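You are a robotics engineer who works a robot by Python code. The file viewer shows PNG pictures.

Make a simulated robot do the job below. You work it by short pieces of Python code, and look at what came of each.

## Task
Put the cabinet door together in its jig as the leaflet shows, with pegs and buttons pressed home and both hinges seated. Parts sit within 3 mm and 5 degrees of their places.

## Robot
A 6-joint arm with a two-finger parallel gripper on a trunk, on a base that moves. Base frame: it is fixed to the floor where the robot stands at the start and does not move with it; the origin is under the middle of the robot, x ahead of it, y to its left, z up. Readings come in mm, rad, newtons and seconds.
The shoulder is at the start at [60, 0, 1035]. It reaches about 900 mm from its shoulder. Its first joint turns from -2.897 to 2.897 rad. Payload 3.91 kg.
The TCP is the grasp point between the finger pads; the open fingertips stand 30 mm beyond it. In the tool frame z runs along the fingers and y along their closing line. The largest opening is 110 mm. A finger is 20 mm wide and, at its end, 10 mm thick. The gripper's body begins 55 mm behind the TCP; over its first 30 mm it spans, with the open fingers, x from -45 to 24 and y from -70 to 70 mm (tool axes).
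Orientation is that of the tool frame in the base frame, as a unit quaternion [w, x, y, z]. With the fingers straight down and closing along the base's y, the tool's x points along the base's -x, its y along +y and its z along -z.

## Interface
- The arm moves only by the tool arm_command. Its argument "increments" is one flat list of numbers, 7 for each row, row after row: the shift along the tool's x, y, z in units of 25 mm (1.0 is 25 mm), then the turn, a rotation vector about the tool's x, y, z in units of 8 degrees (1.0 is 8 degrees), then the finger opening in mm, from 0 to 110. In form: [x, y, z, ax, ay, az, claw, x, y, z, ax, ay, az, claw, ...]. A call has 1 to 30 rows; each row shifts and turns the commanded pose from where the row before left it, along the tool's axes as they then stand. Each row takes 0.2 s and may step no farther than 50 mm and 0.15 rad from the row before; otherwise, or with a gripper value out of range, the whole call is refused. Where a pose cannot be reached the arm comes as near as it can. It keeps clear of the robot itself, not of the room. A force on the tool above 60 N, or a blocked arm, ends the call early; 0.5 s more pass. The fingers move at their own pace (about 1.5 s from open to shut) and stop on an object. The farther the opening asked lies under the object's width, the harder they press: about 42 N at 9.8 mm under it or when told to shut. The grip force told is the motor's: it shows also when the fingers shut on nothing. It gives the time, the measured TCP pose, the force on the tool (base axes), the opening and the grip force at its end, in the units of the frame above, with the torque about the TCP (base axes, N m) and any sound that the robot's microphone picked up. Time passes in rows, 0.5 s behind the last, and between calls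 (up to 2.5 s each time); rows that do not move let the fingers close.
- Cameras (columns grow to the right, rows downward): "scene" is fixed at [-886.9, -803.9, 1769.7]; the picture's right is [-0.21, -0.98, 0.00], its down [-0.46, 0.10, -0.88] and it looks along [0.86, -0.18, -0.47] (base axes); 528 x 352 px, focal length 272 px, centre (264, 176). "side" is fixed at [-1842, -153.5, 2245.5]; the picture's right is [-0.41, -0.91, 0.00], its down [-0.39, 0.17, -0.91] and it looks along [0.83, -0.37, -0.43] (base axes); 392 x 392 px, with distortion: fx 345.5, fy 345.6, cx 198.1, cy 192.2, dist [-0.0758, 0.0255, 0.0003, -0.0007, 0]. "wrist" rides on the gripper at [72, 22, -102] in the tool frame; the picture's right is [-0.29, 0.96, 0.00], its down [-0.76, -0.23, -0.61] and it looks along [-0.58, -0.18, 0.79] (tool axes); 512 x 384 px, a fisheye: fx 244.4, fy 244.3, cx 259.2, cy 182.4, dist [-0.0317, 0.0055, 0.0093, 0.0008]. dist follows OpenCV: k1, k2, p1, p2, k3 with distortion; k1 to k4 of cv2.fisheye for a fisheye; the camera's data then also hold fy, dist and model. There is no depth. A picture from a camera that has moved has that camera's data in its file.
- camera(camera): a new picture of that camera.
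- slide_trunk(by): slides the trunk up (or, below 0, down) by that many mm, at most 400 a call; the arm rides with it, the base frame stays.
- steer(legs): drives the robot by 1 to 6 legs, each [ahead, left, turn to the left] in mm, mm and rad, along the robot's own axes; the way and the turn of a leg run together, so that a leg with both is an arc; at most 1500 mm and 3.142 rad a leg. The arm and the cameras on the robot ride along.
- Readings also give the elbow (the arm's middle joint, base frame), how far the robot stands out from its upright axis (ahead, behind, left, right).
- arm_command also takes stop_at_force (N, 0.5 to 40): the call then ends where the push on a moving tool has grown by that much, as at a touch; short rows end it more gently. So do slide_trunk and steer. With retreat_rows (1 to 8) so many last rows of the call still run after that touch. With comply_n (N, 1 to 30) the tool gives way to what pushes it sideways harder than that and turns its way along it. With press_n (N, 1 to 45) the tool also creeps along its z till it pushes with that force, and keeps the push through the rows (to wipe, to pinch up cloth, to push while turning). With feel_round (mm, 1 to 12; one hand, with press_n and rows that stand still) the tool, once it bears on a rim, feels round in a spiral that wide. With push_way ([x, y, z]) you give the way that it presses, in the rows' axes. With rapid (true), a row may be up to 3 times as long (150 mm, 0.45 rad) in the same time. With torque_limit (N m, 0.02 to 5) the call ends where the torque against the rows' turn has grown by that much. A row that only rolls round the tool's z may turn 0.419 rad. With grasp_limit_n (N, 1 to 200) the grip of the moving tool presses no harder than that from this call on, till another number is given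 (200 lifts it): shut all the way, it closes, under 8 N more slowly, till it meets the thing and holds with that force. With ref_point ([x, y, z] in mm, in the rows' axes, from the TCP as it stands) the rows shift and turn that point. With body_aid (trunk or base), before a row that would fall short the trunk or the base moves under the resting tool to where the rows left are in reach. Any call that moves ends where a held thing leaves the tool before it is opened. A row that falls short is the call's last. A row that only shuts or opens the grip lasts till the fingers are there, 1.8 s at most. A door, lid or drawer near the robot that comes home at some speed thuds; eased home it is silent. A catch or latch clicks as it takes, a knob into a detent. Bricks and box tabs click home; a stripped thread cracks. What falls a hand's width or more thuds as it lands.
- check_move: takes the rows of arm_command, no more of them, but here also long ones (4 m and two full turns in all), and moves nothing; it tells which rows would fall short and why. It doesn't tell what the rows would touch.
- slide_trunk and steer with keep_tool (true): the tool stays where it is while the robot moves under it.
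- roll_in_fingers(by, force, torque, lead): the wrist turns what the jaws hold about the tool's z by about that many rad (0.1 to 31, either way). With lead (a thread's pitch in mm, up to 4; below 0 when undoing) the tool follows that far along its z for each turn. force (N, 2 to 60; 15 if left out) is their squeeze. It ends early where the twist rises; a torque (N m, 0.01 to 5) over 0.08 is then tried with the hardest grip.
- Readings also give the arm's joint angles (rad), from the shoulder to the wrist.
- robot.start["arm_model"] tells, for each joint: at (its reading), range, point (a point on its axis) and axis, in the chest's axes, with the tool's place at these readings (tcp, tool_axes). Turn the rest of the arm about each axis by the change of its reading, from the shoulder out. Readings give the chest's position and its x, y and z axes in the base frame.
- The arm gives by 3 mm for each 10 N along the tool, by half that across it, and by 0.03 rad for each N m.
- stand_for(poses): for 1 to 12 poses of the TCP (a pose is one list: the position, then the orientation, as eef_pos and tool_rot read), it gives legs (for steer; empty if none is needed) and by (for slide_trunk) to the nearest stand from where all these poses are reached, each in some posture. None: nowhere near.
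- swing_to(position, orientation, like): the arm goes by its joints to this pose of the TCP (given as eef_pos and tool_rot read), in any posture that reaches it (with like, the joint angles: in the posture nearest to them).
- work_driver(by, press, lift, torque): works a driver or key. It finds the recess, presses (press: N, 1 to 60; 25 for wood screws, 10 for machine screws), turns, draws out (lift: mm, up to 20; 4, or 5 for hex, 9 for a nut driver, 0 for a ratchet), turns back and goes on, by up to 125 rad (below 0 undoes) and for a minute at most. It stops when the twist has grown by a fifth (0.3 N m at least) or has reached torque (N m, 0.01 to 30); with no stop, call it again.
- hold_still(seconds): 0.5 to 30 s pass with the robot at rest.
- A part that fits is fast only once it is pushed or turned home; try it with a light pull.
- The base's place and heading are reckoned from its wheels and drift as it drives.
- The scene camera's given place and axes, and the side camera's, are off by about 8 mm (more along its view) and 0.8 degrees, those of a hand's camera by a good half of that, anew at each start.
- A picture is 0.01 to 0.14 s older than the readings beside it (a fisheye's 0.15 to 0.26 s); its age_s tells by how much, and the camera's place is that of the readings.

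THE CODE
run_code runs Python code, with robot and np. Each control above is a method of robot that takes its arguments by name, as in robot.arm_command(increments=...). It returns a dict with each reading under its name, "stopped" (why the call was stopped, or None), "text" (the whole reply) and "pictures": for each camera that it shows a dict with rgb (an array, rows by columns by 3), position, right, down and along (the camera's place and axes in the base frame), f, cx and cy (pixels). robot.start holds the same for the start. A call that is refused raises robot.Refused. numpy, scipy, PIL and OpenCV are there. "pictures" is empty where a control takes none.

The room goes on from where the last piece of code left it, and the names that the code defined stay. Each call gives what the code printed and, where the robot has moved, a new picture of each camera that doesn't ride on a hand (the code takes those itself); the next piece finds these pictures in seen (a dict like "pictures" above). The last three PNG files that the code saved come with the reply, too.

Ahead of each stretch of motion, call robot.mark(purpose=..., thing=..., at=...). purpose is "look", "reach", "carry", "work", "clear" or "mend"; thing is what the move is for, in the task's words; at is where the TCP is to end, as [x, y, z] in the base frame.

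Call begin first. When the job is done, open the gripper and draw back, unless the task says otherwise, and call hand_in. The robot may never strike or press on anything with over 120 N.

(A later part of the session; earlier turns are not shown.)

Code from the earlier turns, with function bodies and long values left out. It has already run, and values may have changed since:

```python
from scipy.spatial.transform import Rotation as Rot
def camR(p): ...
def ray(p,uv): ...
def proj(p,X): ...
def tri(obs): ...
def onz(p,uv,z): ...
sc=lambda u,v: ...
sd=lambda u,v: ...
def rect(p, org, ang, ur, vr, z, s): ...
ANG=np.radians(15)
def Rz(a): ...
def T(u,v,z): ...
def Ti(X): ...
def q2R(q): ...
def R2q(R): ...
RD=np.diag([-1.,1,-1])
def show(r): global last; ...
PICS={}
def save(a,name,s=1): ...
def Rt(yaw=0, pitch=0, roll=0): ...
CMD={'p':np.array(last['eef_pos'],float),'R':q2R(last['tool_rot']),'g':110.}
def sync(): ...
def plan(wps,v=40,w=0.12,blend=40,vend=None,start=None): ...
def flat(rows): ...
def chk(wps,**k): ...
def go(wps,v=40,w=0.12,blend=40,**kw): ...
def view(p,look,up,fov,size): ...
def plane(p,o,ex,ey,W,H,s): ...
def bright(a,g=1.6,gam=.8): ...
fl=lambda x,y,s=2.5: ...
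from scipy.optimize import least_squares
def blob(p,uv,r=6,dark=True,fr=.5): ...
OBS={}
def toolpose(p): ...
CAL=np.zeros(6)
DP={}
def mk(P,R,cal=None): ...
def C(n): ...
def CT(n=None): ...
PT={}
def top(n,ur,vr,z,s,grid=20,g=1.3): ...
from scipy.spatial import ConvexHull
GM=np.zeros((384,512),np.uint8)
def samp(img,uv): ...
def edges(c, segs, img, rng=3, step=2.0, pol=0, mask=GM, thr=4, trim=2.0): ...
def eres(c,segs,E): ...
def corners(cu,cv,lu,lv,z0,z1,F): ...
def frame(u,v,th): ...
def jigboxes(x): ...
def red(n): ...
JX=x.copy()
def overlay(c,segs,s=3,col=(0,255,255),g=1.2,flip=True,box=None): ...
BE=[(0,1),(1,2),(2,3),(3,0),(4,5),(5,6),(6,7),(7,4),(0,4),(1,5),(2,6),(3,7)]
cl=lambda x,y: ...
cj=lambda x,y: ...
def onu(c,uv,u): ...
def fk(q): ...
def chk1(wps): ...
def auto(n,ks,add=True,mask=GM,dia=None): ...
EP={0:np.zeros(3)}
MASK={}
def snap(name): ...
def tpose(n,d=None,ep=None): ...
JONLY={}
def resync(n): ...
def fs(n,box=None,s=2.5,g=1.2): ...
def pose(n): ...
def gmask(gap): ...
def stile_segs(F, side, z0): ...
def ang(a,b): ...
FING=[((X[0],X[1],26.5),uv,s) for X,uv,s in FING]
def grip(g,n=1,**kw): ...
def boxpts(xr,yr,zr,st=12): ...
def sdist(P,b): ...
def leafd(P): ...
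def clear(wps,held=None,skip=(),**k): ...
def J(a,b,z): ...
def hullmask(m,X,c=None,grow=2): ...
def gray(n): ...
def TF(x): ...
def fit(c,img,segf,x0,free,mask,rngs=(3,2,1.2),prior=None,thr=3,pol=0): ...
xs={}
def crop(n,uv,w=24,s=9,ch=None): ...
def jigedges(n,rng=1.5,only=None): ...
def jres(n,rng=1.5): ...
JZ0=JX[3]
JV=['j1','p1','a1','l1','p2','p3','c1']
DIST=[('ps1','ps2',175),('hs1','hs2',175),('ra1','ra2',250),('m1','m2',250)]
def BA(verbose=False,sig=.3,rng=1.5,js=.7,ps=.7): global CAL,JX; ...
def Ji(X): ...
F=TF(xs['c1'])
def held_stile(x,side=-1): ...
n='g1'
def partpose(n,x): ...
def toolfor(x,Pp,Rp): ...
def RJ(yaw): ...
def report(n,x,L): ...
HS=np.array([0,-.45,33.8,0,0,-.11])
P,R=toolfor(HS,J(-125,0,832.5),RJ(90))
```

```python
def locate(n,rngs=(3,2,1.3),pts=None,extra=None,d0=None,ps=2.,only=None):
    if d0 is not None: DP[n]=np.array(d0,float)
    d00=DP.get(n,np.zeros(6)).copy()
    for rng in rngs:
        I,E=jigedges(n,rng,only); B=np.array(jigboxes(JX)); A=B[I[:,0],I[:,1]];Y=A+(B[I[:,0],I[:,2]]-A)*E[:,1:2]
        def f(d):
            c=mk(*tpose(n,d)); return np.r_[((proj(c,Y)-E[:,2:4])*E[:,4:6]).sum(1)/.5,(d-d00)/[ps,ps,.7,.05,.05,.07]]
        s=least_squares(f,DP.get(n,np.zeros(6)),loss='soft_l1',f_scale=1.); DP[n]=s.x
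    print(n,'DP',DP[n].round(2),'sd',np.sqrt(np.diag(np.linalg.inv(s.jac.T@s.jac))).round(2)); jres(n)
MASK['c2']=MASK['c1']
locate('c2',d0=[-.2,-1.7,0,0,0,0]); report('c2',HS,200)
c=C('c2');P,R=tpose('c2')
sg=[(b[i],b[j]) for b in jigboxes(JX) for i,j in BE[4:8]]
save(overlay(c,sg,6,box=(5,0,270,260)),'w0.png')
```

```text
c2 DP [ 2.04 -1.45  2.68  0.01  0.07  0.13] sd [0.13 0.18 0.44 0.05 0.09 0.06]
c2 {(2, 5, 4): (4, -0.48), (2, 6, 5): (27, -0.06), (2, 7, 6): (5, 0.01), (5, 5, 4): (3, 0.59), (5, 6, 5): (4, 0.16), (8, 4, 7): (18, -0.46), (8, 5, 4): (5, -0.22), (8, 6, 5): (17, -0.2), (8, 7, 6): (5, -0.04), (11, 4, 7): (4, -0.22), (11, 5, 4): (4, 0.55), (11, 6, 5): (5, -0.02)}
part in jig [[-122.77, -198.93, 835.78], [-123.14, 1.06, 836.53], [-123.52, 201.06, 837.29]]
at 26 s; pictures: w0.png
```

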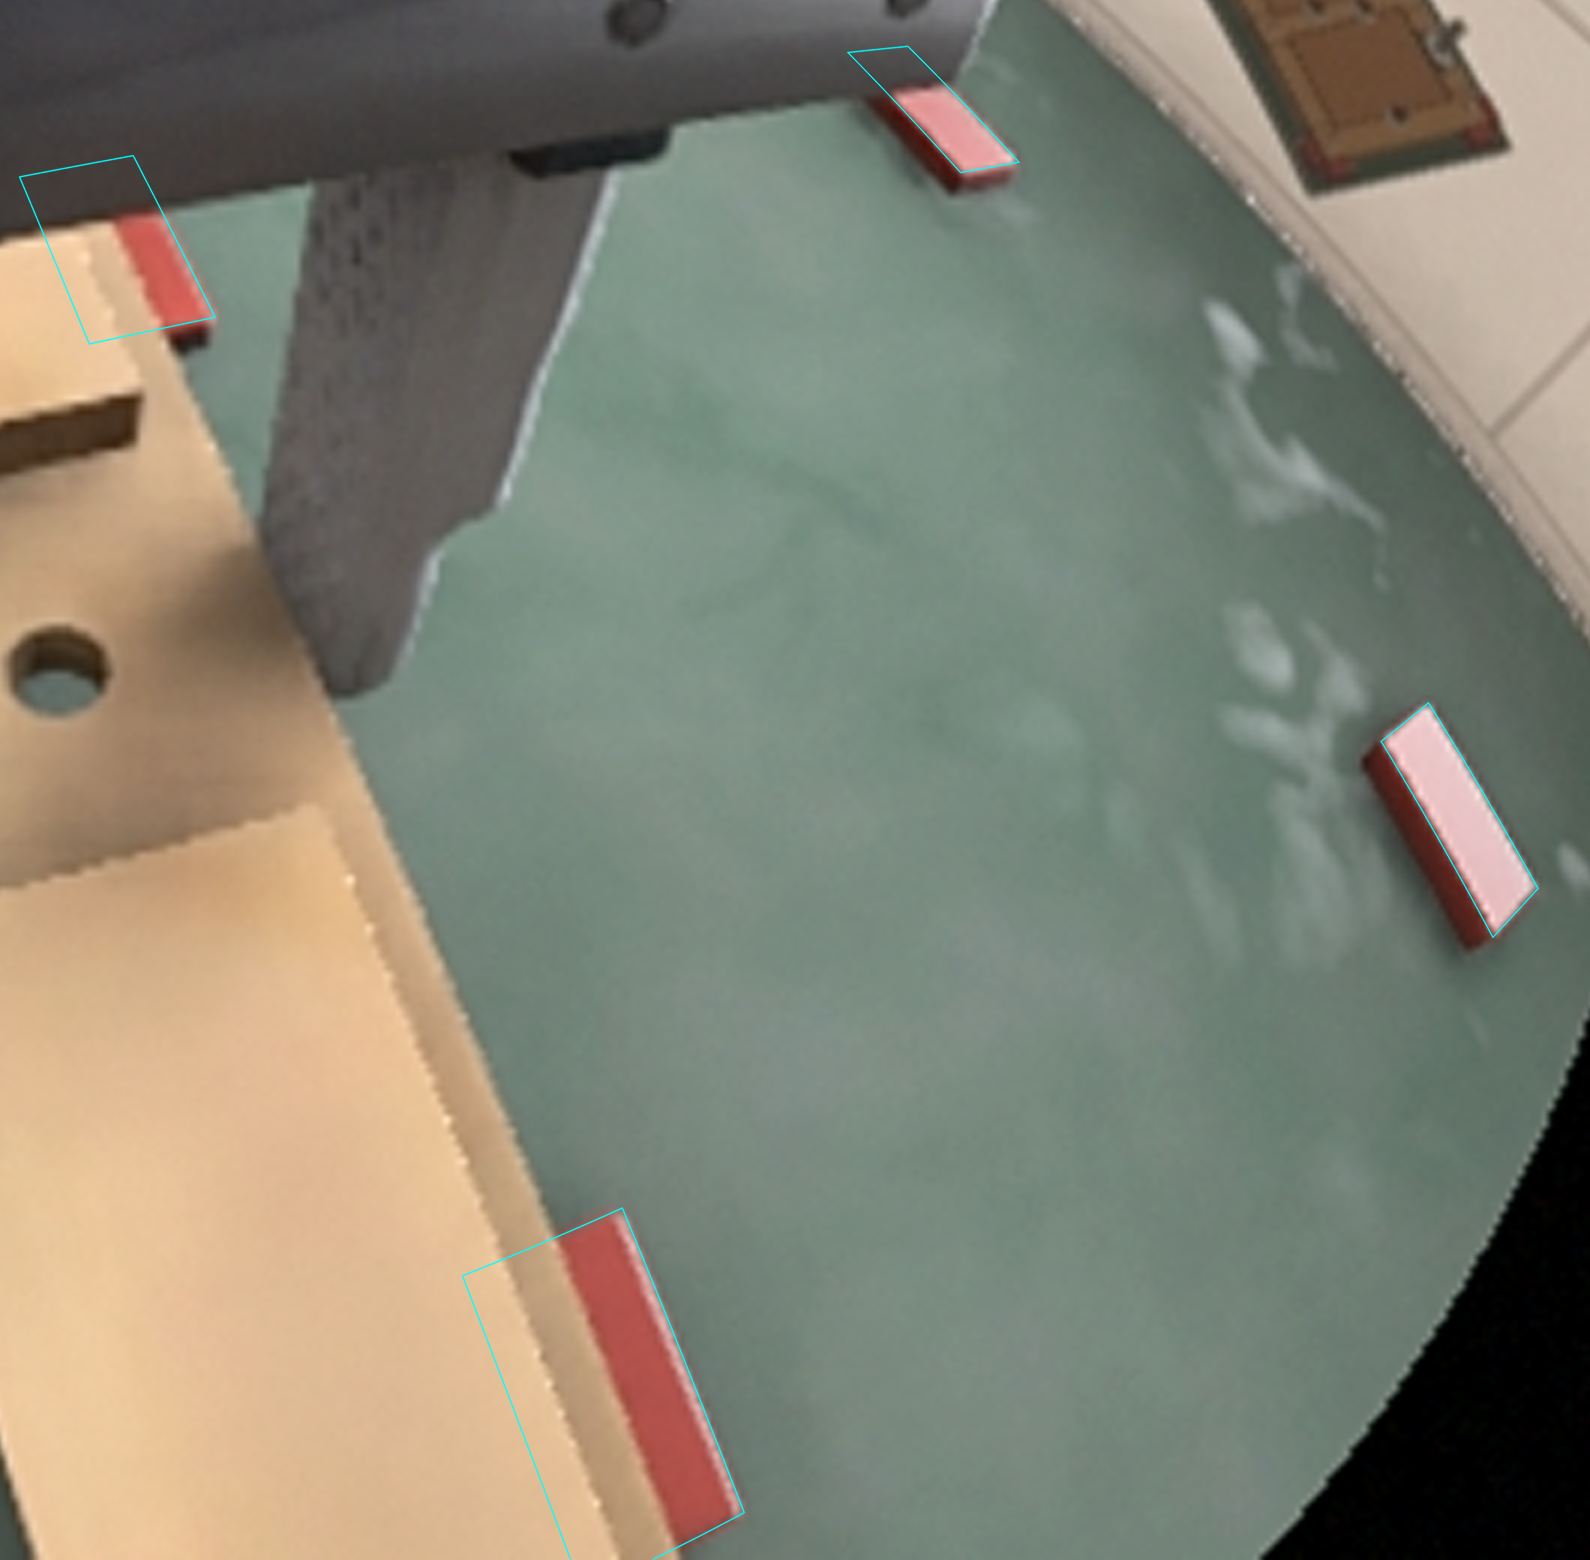

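```python
_jb=jigboxes
def jigboxes(x):
    B=_jb(x[:16]); pb,pa=x[16:18]; B.append(corners(0,0,2*pb,2*pa,x[3]-15,x[3],frame(*x[:3]))); return B
JX=np.r_[JX[:16],179.5,229.5]
PLATE={'j1':'nlr','p1':'nlr','a1':'nlr','l1':'r','p2':'l','p3':'l','c1':'n','c2':'n'}
def jigedges(n,rng=1.5,only=None):
    c=C(n);ids=[];B=jigboxes(JX)
    for bi,b in enumerate(B[:12]):
        if only is not None and bi not in only: continue
        h=4+ConvexHull(proj(c,b[4:])).vertices; ids+=[(bi,h[k],h[(k+1)%4]) for k in range(4)]
    m=MASK.get(n,GM)
    E=edges(c,[(B[b][i],B[b][j]) for b,i,j in ids],PICS[n]['rgb'][...,0].astype(float),rng,2.,pol=1,thr=8,trim=1.8,mask=m)
    I=np.array(ids,int).reshape(-1,3)[E[:,0].astype(int)]
    pid=[{'n':(12,7,4),'l':(12,6,7),'r':(12,4,5),'f':(12,5,6)}[k] for k in PLATE.get(n,'')]
    for q in pid:
        A,Bq=B[12][q[1]],B[12][q[2]]; ts=np.linspace(.13,.87,9)
        E2=edges(c,[(A+(Bq-A)*a,A+(Bq-A)*b) for a,b in zip(ts[:-1],ts[1:])],PICS[n]['rgb'][...,1].astype(float),rng,5.,pol=0,thr=4,mask=m)
        E2[:,1]=ts[E2[:,0].astype(int)]+E2[:,1]*(ts[1]-ts[0]); E=np.vstack([E,E2]); I=np.vstack([I,np.tile(q,(len(E2),1))]).astype(int)
    return I,E
def BA(verbose=False,sig=.3,rng=1.5,js=.7,ps=.7):
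    global CAL,JX
    ks=[k for k in OBS if len(OBS[k])>1]; ns=sorted({n for k in ks for n in OBS[k]}|set(JV)); es=sorted(EP)
    X0=np.array([tri([(C(n),uv) for n,uv in OBS[k].items()])[0] for k in ks])
    idx={n:[i for i,k in enumerate(ks) if n in OBS[k]] for n in ns}; uvs={n:np.array([OBS[ks[i]][n] for i in idx[n]]) for n in ns}
    JE={n:jigedges(n,rng,JONLY.get(n)) for n in JV}
    o1=6+18;o2=o1+3*len(es);o3=o2+6*len(ns)
    def f(x):
        cal=x[:6];B=np.array(jigboxes(x[6:o1]));ep=dict(zip(es,x[o1:o2].reshape(-1,3)));d=x[o2:o3].reshape(-1,6);X=x[o3:].reshape(-1,3)
        u,v,th,z0,h1,h2,a,b,c,t1,t2,l1,l2,s2,ea,eb=x[6:22]
        r=[[(z0-JZ0)/3],np.array([b+t1/2+c-t2/2-250,a-b-50,s2-87.5])/.05,[(np.linalg.norm(X[ks.index(i)]-X[ks.index(j)])-L)/.1 for i,j,L in DIST if i in ks and j in ks]]
        for j,n in enumerate(ns):
            c=mk(*tpose(n,d[j],ep),cal)
            if idx[n]: r.append(((proj(c,X[idx[n]])-uvs[n])/sig).ravel())
            if n in JE and len(JE[n][1]):
                I,E=JE[n];A=B[I[:,0],I[:,1]];Y=A+(B[I[:,0],I[:,2]]-A)*E[:,1:2]
                r.append(((proj(c,Y)-E[:,2:4])*E[:,4:6]).sum(1)/np.where(I[:,0]==12,2*js,js))
        r.append((d/np.array([ps,ps,ps,.06,.06,.06])).ravel()); r.append(cal/np.array([4,4,4,.5,.5,.5])); r.append((x[o1:o2].reshape(-1,3)/[3,3,.3]).ravel())
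        c=mk(np.zeros(3),np.eye(3),cal)
        for Xf,uv,s in FING: r.append((proj(c,Xf)[0]-uv)/s)
        return np.concatenate(r)
    s=least_squares(f,np.r_[CAL,JX,np.ravel([EP[e] for e in es]),np.ravel([DP.get(n,np.zeros(6)) for n in ns]),X0.ravel()],loss='soft_l1',f_scale=1.5,max_nfev=25)
    CAL=s.x[:6];JX=s.x[6:o1]; sd=np.sqrt(np.diag(np.linalg.inv(s.jac.T@s.jac)))
    for j,e in enumerate(es): EP[e]=s.x[o1+3*j:o1+3*j+3]
    for j,n in enumerate(ns): DP[n]=s.x[o2+6*j:o2+6*j+6]
    for k,X in zip(ks,s.x[o3:].reshape(-1,3)): PT[k]=X
    print('cal',CAL,'sd',sd[:6],'cost',round(s.cost),len(s.fun)-len(s.x)); print('jig',JX.round(2),'sd',sd[6:10]); print('ep',EP)
    print({n:DP[n].round(2).tolist() for n in ns})
    if verbose:
        for k in ks: print(k,Ti(PT[k]).round(2),{n:np.round(proj(C(n),PT[k])[0]-uv,1).tolist() for n,uv in OBS[k].items()})
JV=['j1','p1','a1','l1','p2','p3','c1','c2']
BA(rng=3.5); BA(rng=2)
for n in JV: jres(n,2)
report('c1',HS,200);report('c2',HS,200)
```

```text
cal [ 0.504 -2.834 -3.013 -0.846  0.5   -0.178] sd [0.45  0.417 0.811 0.054 0.056 0.056] cost 74 1363
jig [ 246.73 -783.05    1.01  812.21   15.89    6.97  200.45  150.44   99.3    19.78   19.26   39.81   39.12   87.47  199.88  149.95  180.02  229.62] sd [0.581 0.538 0.071 0.895]
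ep {0: array([1.065, 1.051, 0.017])}
{'a1': [0.24, -0.21, -1.09, 0.01, 0.02, -0.07], 'c1': [-0.33, -0.81, -0.83, 0.0, 0.03, -0.01], 'c2': [0.38, -0.49, 2.55, 0.0, 0.01, 0.03], 'g1': [0.51, 0.55, -0.26, 0.06, 0.02, -0.04], 'j1': [-2.08, -0.61, -0.48, -0.03, -0.01, 0.04], 'l1': [1.29, 0.24, 0.28, -0.01, -0.03, 0.01], 'p1': [-0.48, 0.34, -0.5, -0.06, 0.0, 0.04], 'p2': [0.41, 0.24, 0.69, -0.04, -0.01, -0.03], 'p3': [-0.66, 0.63, 1.22, 0.03, 0.01, 0.01]}
cal [ 0.549 -2.826 -3.072 -0.847  0.502 -0.179] sd [0.445 0.418 0.815 0.053 0.055 0.055] cost 70 1393
jig [ 246.73 -783.06    1.01  812.18   15.99    7.09  200.44  150.43   99.3    19.78   19.26   39.79   39.09   87.47  199.89  149.94  180.03  229.66] sd [0.582 0.535 0.071 0.888]
ep {0: array([1.1  , 1.018, 0.016])}
{'a1': [0.25, -0.21, -1.07, 0.01, 0.02, -0.07], 'c1': [-0.34, -0.7, -0.82, 0.0, 0.03, -0.02], 'c2': [0.39, -0.54, 2.62, 0.0, 0.01, 0.03], 'g1': [0.51, 0.54, -0.22, 0.06, 0.02, -0.04], 'j1': [-2.08, -0.61, -0.46, -0.03, -0.01, 0.04], 'l1': [1.46, 0.19, 0.14, -0.01, -0.03, 0.01], 'p1': [-0.5, 0.35, -0.47, -0.06, 0.0, 0.05], 'p2': [0.38, 0.27, 0.75, -0.04, -0.01, -0.03], 'p3': [-0.67, 0.61, 1.27, 0.03, 0.01, 0.01]}
j1 {(0, 4, 7): (9, 0.02), (0, 5, 4): (5, -0.03), (0, 6, 5): (9, 0.13), (0, 7, 6): (6, -0.02), (1, 4, 7): (4, -0.12), (1, 5, 4): (11, 0.01), (1, 6, 5): (4, 0.13), (1, 7, 6): (11, -0.02), (2, 4, 7): (11, -0.03), (2, 5, 4): (6, 0.15), (2, 6, 5): (11, 0.11), (2, 7, 6): (6, 0.16), (3, 5, 4): (2, -0.1), (3, 6, 5): (5, 0.01), (4, 5, 4): (15, -0.17), (4, 6, 5): (6, -0.09), (4, 7, 6): (13, -0.08), (5, 4, 7): (15, 0.05), (5, 5, 4): (7, -0.14), (5, 6, 5): (15, 0.11), (5, 7, 6): (7, -0.23), (8, 4, 7): (10, 0.26), (8, 5, 4): (4, 0.24), (8, 6, 5): (9, -0.03), (8, 7, 6): (4, -0.29), (9, 4, 7): (6, 0.01), (9, 5, 4): (1, -0.16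), (9, 7, 6): (2, -0.15), (10, 6, 5): (1, -0.16), (11, 4, 7): (12, 0.25), (11, 5, 4): (4, 0.27), (11, 6, 5): (11, 0.11), (11, 7, 6): (4, -0.05), (12, 4, 5): (15, -0.07), (12, 6, 7): (18, 0.05), (12, 7, 4): (30, 0.06)}
p1 {(0, 4, 7): (3, -0.07), (0, 5, 4): (4, -0.06), (0, 6, 5): (3, -0.0), (0, 7, 6): (4, 0.17), (1, 5, 4): (7, 0.12), (1, 7, 6): (8, 0.19), (2, 4, 7): (4, -0.02), (2, 5, 4): (4, 0.19), (2, 6, 5): (4, 0.18), (2, 7, 6): (4, 0.28), (3, 4, 7): (11, 0.1), (3, 5, 4): (6, -0.0), (3, 6, 5): (11, 0.04), (3, 7, 6): (6, -0.06), (4, 4, 7): (6, 0.18), (4, 5, 4): (13, -0.01), (4, 6, 5): (6, -0.09), (4, 7, 6): (13, -0.09), (5, 4, 7): (8, -0.0), (5, 5, 4): (5, 0.16), (5, 6, 5): (7, 0.16), (5, 7, 6): (5, 0.18), (6, 4, 7): (3, 0.11), (6, 5, 4): (3, 0.14), (6, 7, 6): (3, -0.01), (7, 5, 4): (6, 0.12), (7, 7, 6): (6, 0.16), (8, 4, 7): (4, 0.17), (8, 5, 4): (3, 0.13), (8, 6, 5): (4, 0.08), (8, 7, 6): (3, 0.22), (10, 4, 7): (5, 0.16), (10, 5, 4): (6, 0.04), (10, 7, 6): (6, -0.17), (12, 4, 5): (15, 0.02), (12, 6, 7): (27, -0.03), (12, 7, 4): (21, -0.03)}
a1 {(0, 4, 7): (10, -0.04), (0, 5, 4): (5, 0.03), (0, 6, 5): (3, -0.03), (0, 7, 6): (4, 0.11), (1, 4, 7): (4, -0.0), (1, 5, 4): (5, 0.08), (1, 7, 6): (2, -0.17), (2, 4, 7): (11, 0.09), (2, 5, 4): (4, 0.25), (2, 6, 5): (11, 0.27), (2, 7, 6): (4, 0.1), (3, 4, 7): (11, 0.04), (3, 5, 4): (6, 0.04), (3, 6, 5): (11, -0.17), (3, 7, 6): (5, -0.04), (4, 4, 7): (5, -0.04), (4, 5, 4): (11, -0.09), (4, 6, 5): (4, -0.1), (4, 7, 6): (11, -0.0), (5, 4, 7): (11, 0.15), (5, 5, 4): (5, -0.12), (5, 6, 5): (11, 0.21), (5, 7, 6): (3, 0.09), (12, 4, 5): (3, -0.21), (12, 6, 7): (5, 0.1), (12, 7, 4): (39, 0.01)}
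l1 {(6, 4, 7): (10, 0.17), (6, 5, 4): (4, 0.05), (6, 6, 5): (10, -0.01), (6, 7, 6): (5, -0.05), (7, 4, 7): (5, 0.06), (7, 5, 4): (10, -0.02), (7, 6, 5): (5, -0.05), (7, 7, 6): (10, -0.1), (8, 4, 7): (2, 0.04), (8, 5, 4): (5, 0.11), (8, 6, 5): (13, -0.02), (9, 5, 4): (2, -0.52), (9, 6, 5): (2, -0.06), (12, 4, 5): (9, 0.11)}
p2 {(3, 6, 5): (5, 1.04), (3, 7, 6): (3, 0.04), (4, 4, 7): (3, 0.17), (4, 5, 4): (9, 0.08), (4, 6, 5): (2, 0.38), (4, 7, 6): (10, 0.06), (5, 4, 7): (4, 0.01), (5, 5, 4): (4, 0.14), (5, 6, 5): (3, 0.27), (5, 7, 6): (4, 0.27), (6, 5, 4): (2, 0.37), (6, 7, 6): (2, 0.13), (7, 5, 4): (5, 0.32), (7, 7, 6): (5, 0.25), (8, 4, 7): (2, 0.02), (8, 5, 4): (3, 0.03), (8, 6, 5): (2, 0.02), (8, 7, 6): (3, 0.12), (9, 4, 7): (4, 0.14), (9, 5, 4): (3, 0.23), (9, 6, 5): (5, -0.25), (9, 7, 6): (4, 0.03), (10, 4, 7): (2, 0.09), (10, 5, 4): (8, 0.13), (10, 6, 5): (2, -0.19), (10, 7, 6): (8, 0.07), (11, 4, 7): (3, 0.03), (11, 5, 4): (3, 0.15), (11, 6, 5): (3, -0.05), (11, 7, 6): (3, 0.17), (12, 6, 7): (23, -0.04)}
p3 {(6, 5, 4): (2, 0.1), (6, 7, 6): (3, 0.0), (7, 5, 4): (5, 0.36), (7, 7, 6): (6, 0.18), (8, 4, 7): (2, -0.02), (8, 5, 4): (3, 0.26), (8, 6, 5): (2, 0.1), (8, 7, 6): (3, 0.03), (9, 4, 7): (4, 0.1), (9, 5, 4): (4, 0.04), (9, 6, 5): (4, -0.16), (9, 7, 6): (4, 0.07), (10, 4, 7): (2, -0.0), (10, 5, 4): (9, 0.07), (10, 6, 5): (2, -0.23), (10, 7, 6): (9, 0.04), (11, 4, 7): (3, -0.01), (11, 5, 4): (3, 0.2), (11, 6, 5): (3, 0.03), (11, 7, 6): (4, 0.1), (12, 6, 7): (23, 0.04)}
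c1 {(2, 5, 4): (1, -0.41), (2, 6, 5): (12, -0.03), (2, 7, 6): (1, -0.39), (8, 4, 7): (16, -0.26), (8, 5, 4): (5, -0.2), (8, 6, 5): (16, -0.13), (8, 7, 6): (5, 0.06), (11, 4, 7): (10, 0.02), (11, 5, 4): (4, 0.28), (11, 6, 5): (10, 0.05), (12, 7, 4): (21, -0.04)}
c2 {(2, 5, 4): (4, -0.5), (2, 6, 5): (27, -0.07), (2, 7, 6): (5, 0.07), (5, 5, 4): (3, 0.45), (5, 6, 5): (4, 0.24), (8, 4, 7): (18, -0.32), (8, 5, 4): (5, -0.16), (8, 6, 5): (17, -0.18), (8, 7, 6): (5, -0.05), (11, 4, 7): (4, -0.16), (11, 5, 4): (4, 0.46), (11, 6, 5): (5, 0.03), (12, 7, 4): (23, -0.01)}
part in jig [[-129.17, -202.88, 864.42], [-127.7, -2.89, 864.9], [-126.23, 197.11, 865.39]]
part in jig [[-122.76, -198.48, 835.8], [-123.15, 1.51, 836.47], [-123.54, 201.51, 837.14]]
at 26 s; pictures: none, as the robot has not moved
```

```python
import time
p=snap('c3'); print(p['age_s'],PICS['c2']['age_s'],p['position'],PICS['c2']['position'])
MASK['c3']=MASK['c1']; PLATE['c3']='n'
locate('c3',d0=[0,-.6,0,0,0,0]); report('c3',HS,200)
d=np.abs(PICS['c3']['rgb'].astype(int)-PICS['c2']['rgb']).max(2); save(np.clip(d*4,0,255).astype(np.uint8),'w0.png',2)
```

```text
0.237 0.237 [ 642.  -915.2  969. ] [ 642.  -915.2  969. ]
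c3 DP [ 0.4  -0.59  2.64  0.    0.02  0.05] sd [0.08 0.15 0.15 0.04 0.04 0.05]
c3 {(2, 5, 4): (4, -0.49), (2, 6, 5): (27, -0.03), (2, 7, 6): (5, -0.03), (5, 5, 4): (3, 0.45), (5, 6, 5): (4, 0.22), (8, 4, 7): (18, -0.32), (8, 5, 4): (5, -0.16), (8, 6, 5): (17, -0.18), (8, 7, 6): (5, -0.02), (11, 4, 7): (5, -0.15), (11, 5, 4): (4, 0.44), (11, 6, 5): (5, 0.01), (12, 7, 4): (23, 0.01)}
part in jig [[-122.71, -198.53, 835.81], [-123.16, 1.47, 836.5], [-123.61, 201.47, 837.18]]
at 26 s; pictures: w0.png
```

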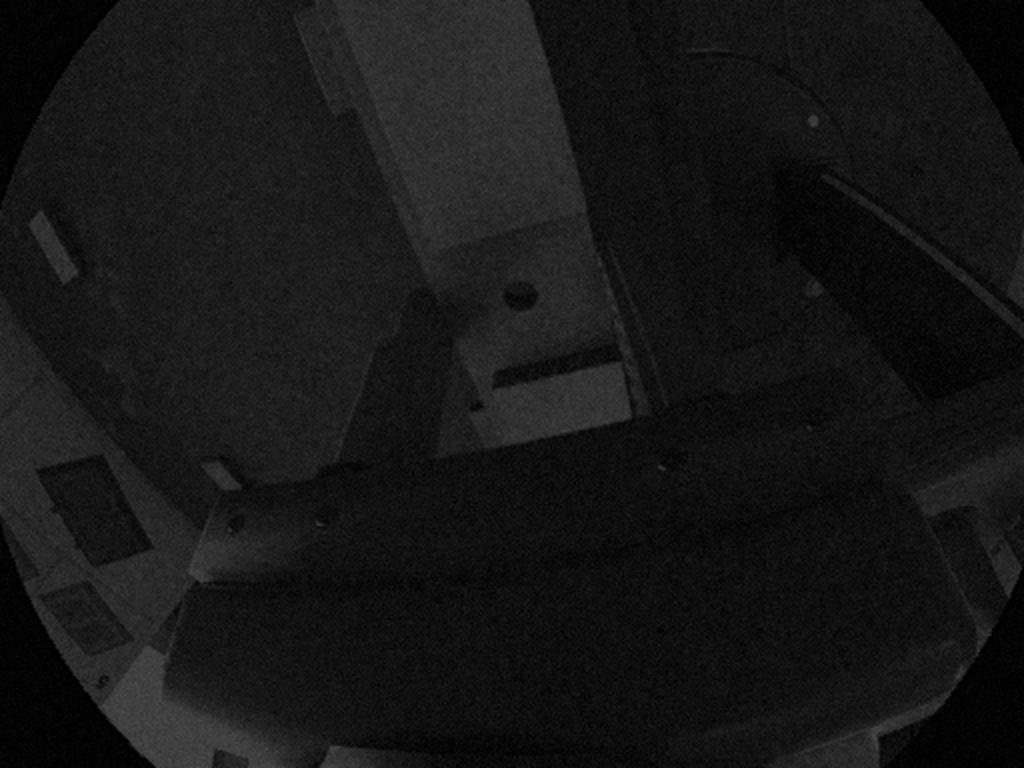

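```python
show(robot.hold_still(seconds=0.5))
p=snap('c4'); print(p['age_s'],p['position'],pose('c4'))
MASK['c4']=MASK['c1']; PLATE['c4']='n'
locate('c4',d0=[0,-.6,0,0,0,0]); report('c4',HS,200)
```

```text
stop None | t 26.9 | tab [ 122.451 -782.868  868.1  ] | F [0.3, -0.1, -1.3] M [0.01, -0.01, 0.01] | gap 49.4 42.3 | q [0.934, 0.585, 0.0, 1.883, 0.003, 0.675, -2.503]
0.213 [ 641.9 -915.2  969.3] (array([ 122.77, -783.21,  867.94]), 'yaw', np.float64(91.19), 'zaxis deg', array([0.06, 0.18]))
c4 DP [-0.44 -0.5  -0.34  0.02  0.05  0.  ] sd [0.08 0.14 0.16 0.05 0.05 0.04]
c4 {(2, 5, 4): (4, -0.47), (2, 6, 5): (27, -0.02), (2, 7, 6): (7, -0.08), (5, 5, 4): (4, 0.63), (5, 6, 5): (4, 0.13), (8, 4, 7): (18, -0.32), (8, 5, 4): (5, -0.26), (8, 6, 5): (18, -0.16), (8, 7, 6): (4, 0.06), (11, 4, 7): (3, -0.21), (11, 5, 4): (4, 0.43), (11, 6, 5): (5, 0.03), (12, 7, 4): (22, 0.1)}
part in jig [[-123.78, -198.19, 833.06], [-124.04, 1.81, 833.81], [-124.3, 201.81, 834.55]]
at 27 s; pictures: scene, side
```

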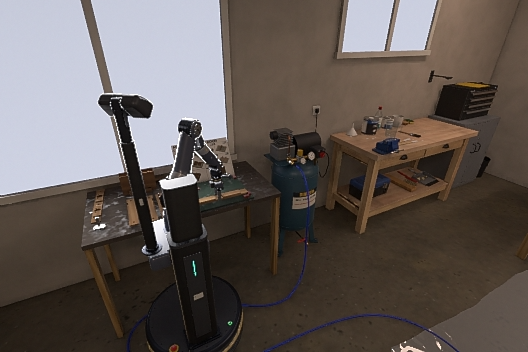

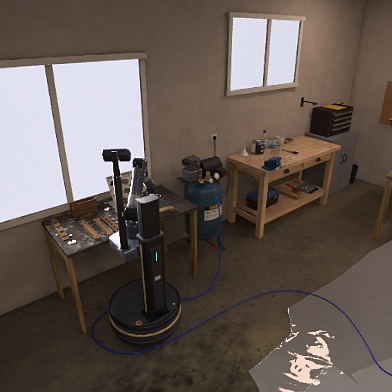

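```python
def go(wps,v=40,w=0.12,blend=40,still=2,pre=None,post=None,**kw):
    rows,e=plan(wps,v=v,w=w,blend=blend)
    if pre is not None: rows=np.vstack([pre,rows])
    if post is not None: rows=np.vstack([rows,post]); e=(e[0],e[1],float(rows[-1][6]))
    if still: rows=np.vstack([rows]+[[0,0,0,0,0,0,e[2]]]*still)
    for i in range(0,len(rows),30):
        r=robot.arm_command(increments=flat(rows[i:i+30]),**kw); show(r)
        if r['stopped']: print(r['text']); sync(); CMD['g']=float(rows[min(i+29,len(rows)-1)][6]); return r
        for l in r['text'].split('\n'):
            if 'sound' in l or 'mean' in l or 'heard' in l: print('  ',l)
    CMD['p'],CMD['R'],CMD['g']=e
    print('  err',((np.array(r['eef_pos'])-e[0])@Rz(ANG)).round(1),np.degrees(Rot.from_matrix(q2R(r['tool_rot'])@e[1].T).as_rotvec()).round(2))
    return r
resync('c4')
Pa,R=toolfor(HS,J(-125,0,831),RJ(90)); Pb,_=toolfor(HS,J(-125,0,811.5),RJ(90))
go([(Pa,R),(Pb,R)],v=2.5,blend=0.5,stop_at_force=5)
snap('c5'); print(pose('c5')); save(fs('c5'),'w0.png')
```

```text
stop stopped in row 11: the force on the tool changed by as much as was asked; the commanded pose now lies on the row's line, as far along as the tool got | t 29.6 | tab [ 122.047 -786.694  852.3  ] | F [-1.3, 0.5, -1.9] M [0.0, -0.01, -0.02] | gap 49.4 42.4 | q [0.935, 0.63, 0.0, 1.881, 0.002, 0.63, -2.503]
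t: 29.6
eef_pos: [643.5, -843.3, 852.3]
tool_rot: [-0.001, 0.8, -0.6, 0.0]
ft_force: [-1.3, 0.5, -1.9]
wrist_torque: [0.0, -0.01, -0.02]
finger_gap: 49.4
grasp_force: 42.4
joint angles: [0.935, 0.63, 0.0, 1.881, 0.002, 0.63, -2.503]
elbow: [508.5, -740.0, 1347.7]
joints allow a turn about the tool's z of: [5.411, -0.524]
trunk travel left (down, up): [-475.0, 115.0]
robot x, y, heading: [298.9, -639.5, 0.292]
stands out: [334.0, 296.0, 296.0, 392.0]
chest position: [296.9, -638.8, 1034.5]
chest axes: [[0.9592, 0.2826, -0.0003], [-0.2826, 0.9592, 0.0003], [0.0003, -0.0002, 1.0]]
stopped in row 11: the force on the tool changed by as much as was asked; the commanded pose now lies on the row's line, as far along as the tool got
(array([ 122.76, -786.01,  852.21]), 'yaw', np.float64(91.24), 'zaxis deg', array([-0.03,  0.1 ]))
at 30 s; pictures: scene, side, w0.png
```

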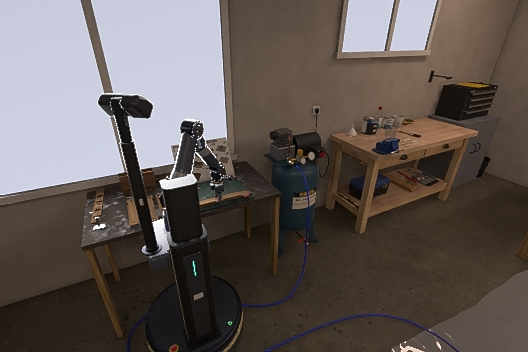

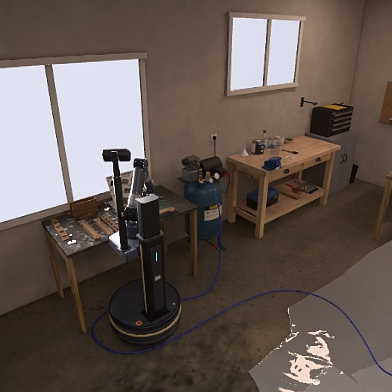

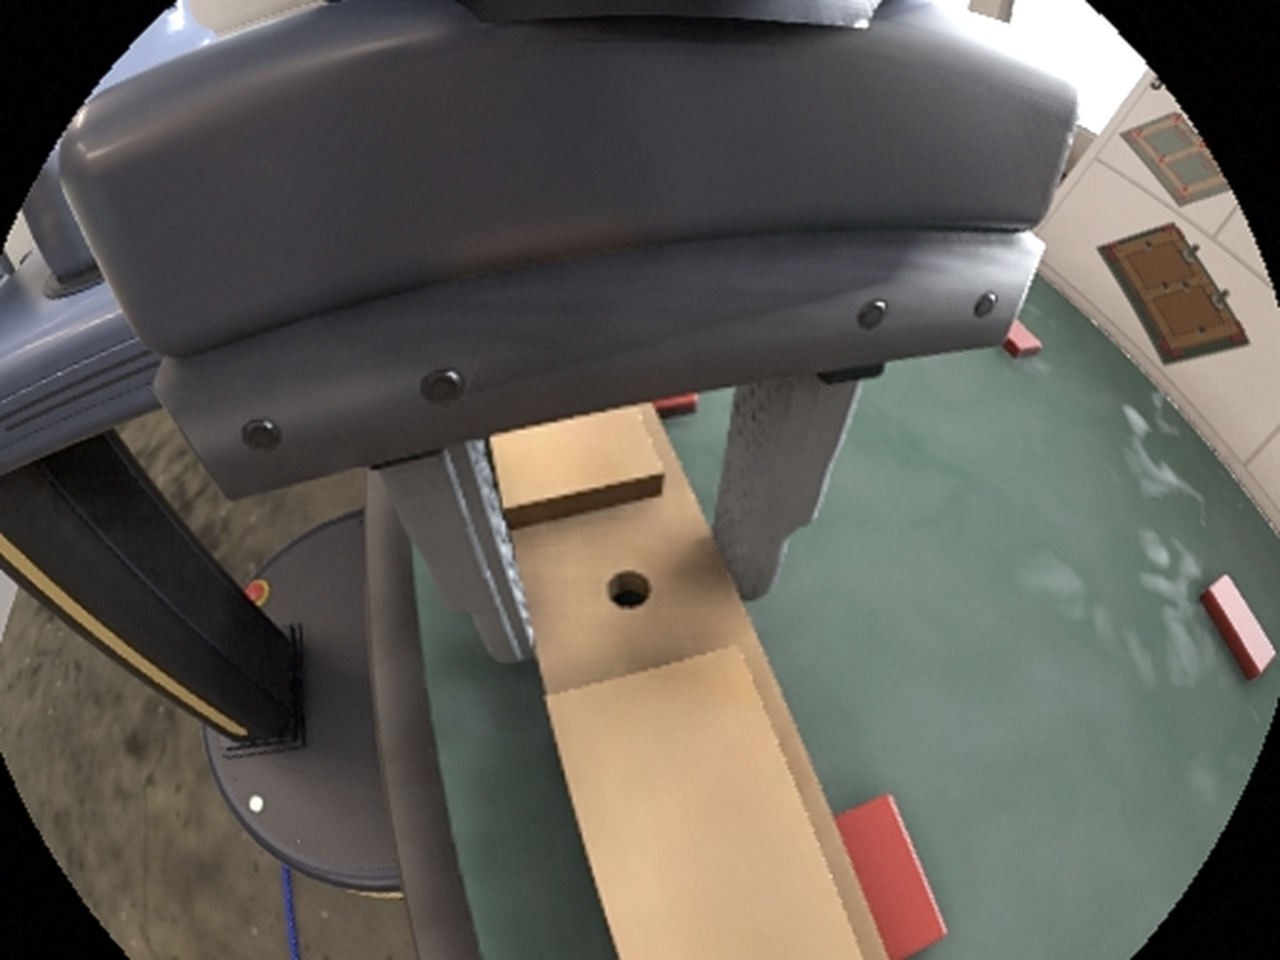

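```python
show(robot.hold_still(seconds=0.5)); snap('c6')
MASK['c6']=MASK['c1']; PLATE['c6']='n'
locate('c6',d0=[-.4,-.5,0,0,0,0]); report('c6',HS,200)
x=fit(CT('c6'),gray('c6'),held_stile,[0,0,34.3,0,0,0,0,17,25.75],[0,1,2,4,5,7,8],gmask(49.4))
c=C('c6')
sg=[(b[i],b[j]) for b in jigboxes(JX) for i,j in BE[4:8]]
save(overlay(c,sg,8,box=(110,0,270,240)),'w0.png')
```

```text
stop None | t 30.1 | tab [ 122.047 -786.694  852.3  ] | F [-0.6, 1.2, -0.8] M [0.01, -0.01, -0.04] | gap 49.4 41.7 | q [0.935, 0.63, 0.0, 1.881, 0.002, 0.63, -2.503]
c6 DP [-0.29  0.41 -0.73  0.02  0.04  0.  ] sd [0.07 0.1  0.14 0.05 0.04 0.05]
c6 {(2, 5, 4): (7, -0.02), (2, 6, 5): (30, -0.02), (2, 7, 6): (11, 0.0), (8, 4, 7): (19, -0.27), (8, 6, 5): (14, -0.2), (8, 7, 6): (4, 0.18), (11, 5, 4): (4, 0.39), (11, 6, 5): (5, -0.02), (12, 7, 4): (23, 0.05)}
part in jig [[-123.33, -200.21, 817.23], [-123.76, -0.21, 817.68], [-124.19, 199.79, 818.14]]
fit [ 0.98 -0.1  32.27  0.   -0.1  -0.12  0.   16.81 25.12] sd [0.09 0.07 0.21 0.21 0.07 0.03 0.11] n 312 med 0.13 {0: (52, 0.02), 1: (64, 0.01), 2: (71, -0.01), 3: (16, 0.04), 5: (7, -0.21), 6: (40, -0.01), 7: (32, -0.24), 8: (30, 0.32)}
at 30 s; pictures: scene, side, w0.png
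```

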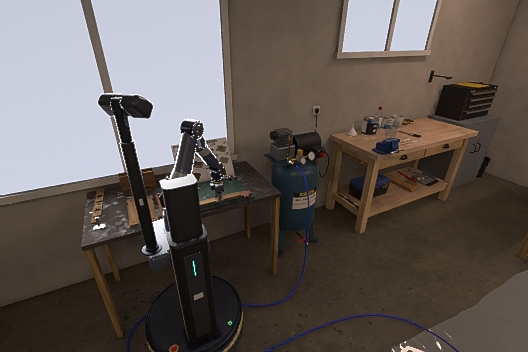

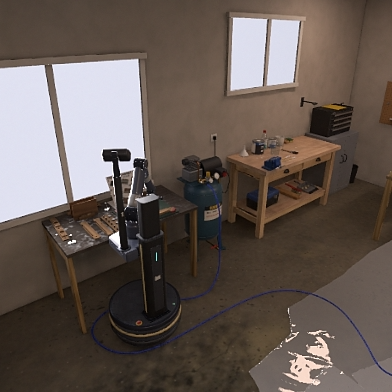

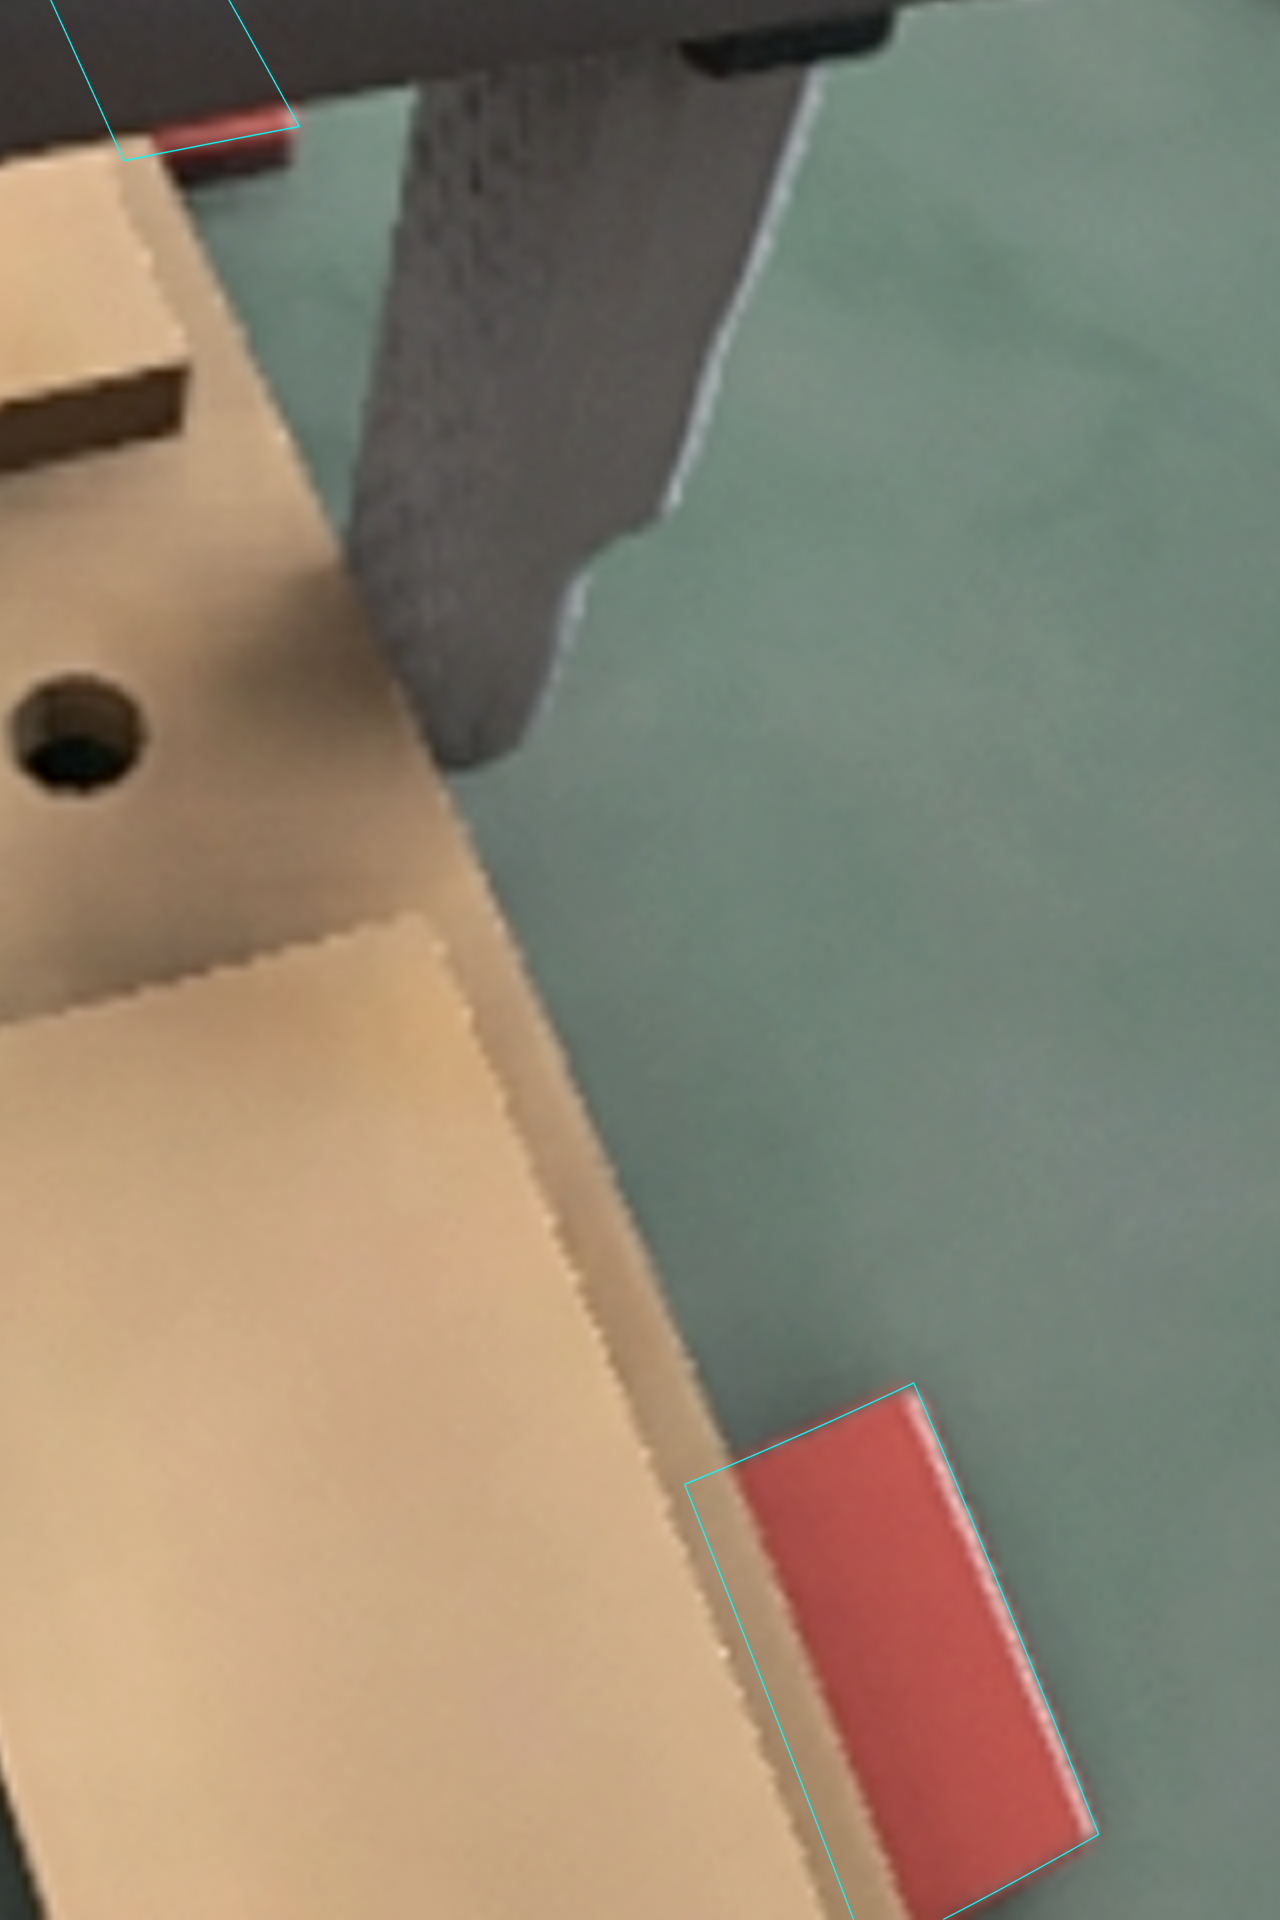

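```python
resync('c6'); P0=CMD['p'].copy(); U=RJ(0)[:,0]; V=RJ(0)[:,1]
go([(P0-1.8*U+[0,0,.3],None),(P0-1.7*U+[0,0,-8.5],None)],v=2,blend=.3,stop_at_force=9)
snap('c7'); MASK['c7']=MASK['c1']; PLATE['c7']='n'; HS[2]=32.6
locate('c7',d0=[-.4,0,0,0,0,0]); report('c7',HS,200)
```

```text
stop stopped in row 10: the force on the tool changed by as much as was asked; the commanded pose now lies on the row's line, as far along as the tool got | t 32.5 | tab [ 121.828 -786.739  845.6  ] | F [-0.4, 0.5, -1.8] M [-0.06, -0.02, -0.03] | gap 49.4 42.2 | q [0.937, 0.648, 0.0, 1.885, 0.002, 0.611, -2.508]
t: 32.5
eef_pos: [643.3, -843.4, 845.6]
tool_rot: [-0.001, 0.8, -0.6, -0.001]
ft_force: [-0.4, 0.5, -1.8]
mean force: [-0.67, 1.34, 6.94]
wrist_torque: [-0.06, -0.02, -0.03]
finger_gap: 49.4
grasp_force: 42.2
joint angles: [0.937, 0.648, 0.0, 1.885, 0.002, 0.611, -2.508]
elbow: [507.6, -741.5, 1341.7]
joints allow a turn about the tool's z of: [5.411, -0.524]
trunk travel left (down, up): [-475.0, 115.0]
robot x, y, heading: [298.9, -639.5, 0.292]
stands out: [333.0, 296.0, 296.0, 392.0]
chest position: [296.9, -638.8, 1034.5]
chest axes: [[0.9592, 0.2826, -0.0003], [-0.2826, 0.9592, 0.0003], [0.0004, -0.0002, 1.0]]
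stopped in row 10: the force on the tool changed by as much as was asked; the commanded pose now lies on the row's line, as far along as the tool got
c7 DP [-1.11  0.13 -0.41  0.01  0.12  0.03] sd [0.07 0.09 0.14 0.05 0.05 0.05]
c7 {(2, 5, 4): (8, 0.07), (2, 6, 5): (31, -0.04), (2, 7, 6): (15, 0.06), (8, 4, 7): (16, -0.32), (8, 6, 5): (12, -0.18), (8, 7, 6): (4, 0.11), (11, 4, 7): (1, -0.26), (11, 5, 4): (4, 0.42), (11, 6, 5): (5, -0.03), (12, 7, 4): (24, 0.04)}
part in jig [[-124.43, -200.11, 811.68], [-124.97, -0.12, 812.42], [-125.51, 199.88, 813.16]]
at 32 s; pictures: scene, side
```

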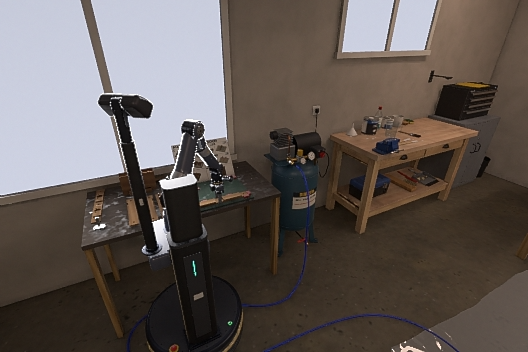

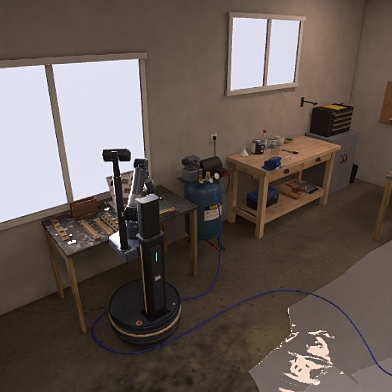

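```python
resync('c7'); P0=CMD['p'].copy()
robot.mark(purpose='clear',thing='plain stile',at=list(P0+[0,0,70]))
grip(66)
wps=[(P0+[0,0,75],None,66),(T(230,-480,985),Rt(40,8),66),(T(405,-110,985),Rt(-2,24),66)]
clear(wps,skip=('table','jig')); chk(wps)
robot.mark(purpose='reach',thing='hinge stile',at=list(T(423,-85,832)))
go(wps)
snap('h1'); save(fs('h1',g=1.5),'w0.png')
```

```text
stop None | t 33.0 | tab [ 122.137 -787.132  845.3  ] | F [0.0, 0.0, -0.3] M [0.03, 0.0, -0.02] | gap 66.3 0.0 | q [0.937, 0.649, 0.0, 1.883, 0.002, 0.611, -2.508]
{}
23 every row is in reach
stop None | t 38.9 | tab [ 406.713 -108.357  984.7  ] | F [0.6, -0.1, -0.5] M [-0.01, 0.01, 0.0] | gap 66.3 0.0 | q [-0.723, 0.873, 0.0, 0.972, -0.347, 1.016, 0.922]
   mean force: [-0.24, 0.03, 0.05]
  err [ 1.7  1.6 -0.3] [-0.19 -0.32  0.22]
at 39 s; pictures: scene, side, w0.png
```

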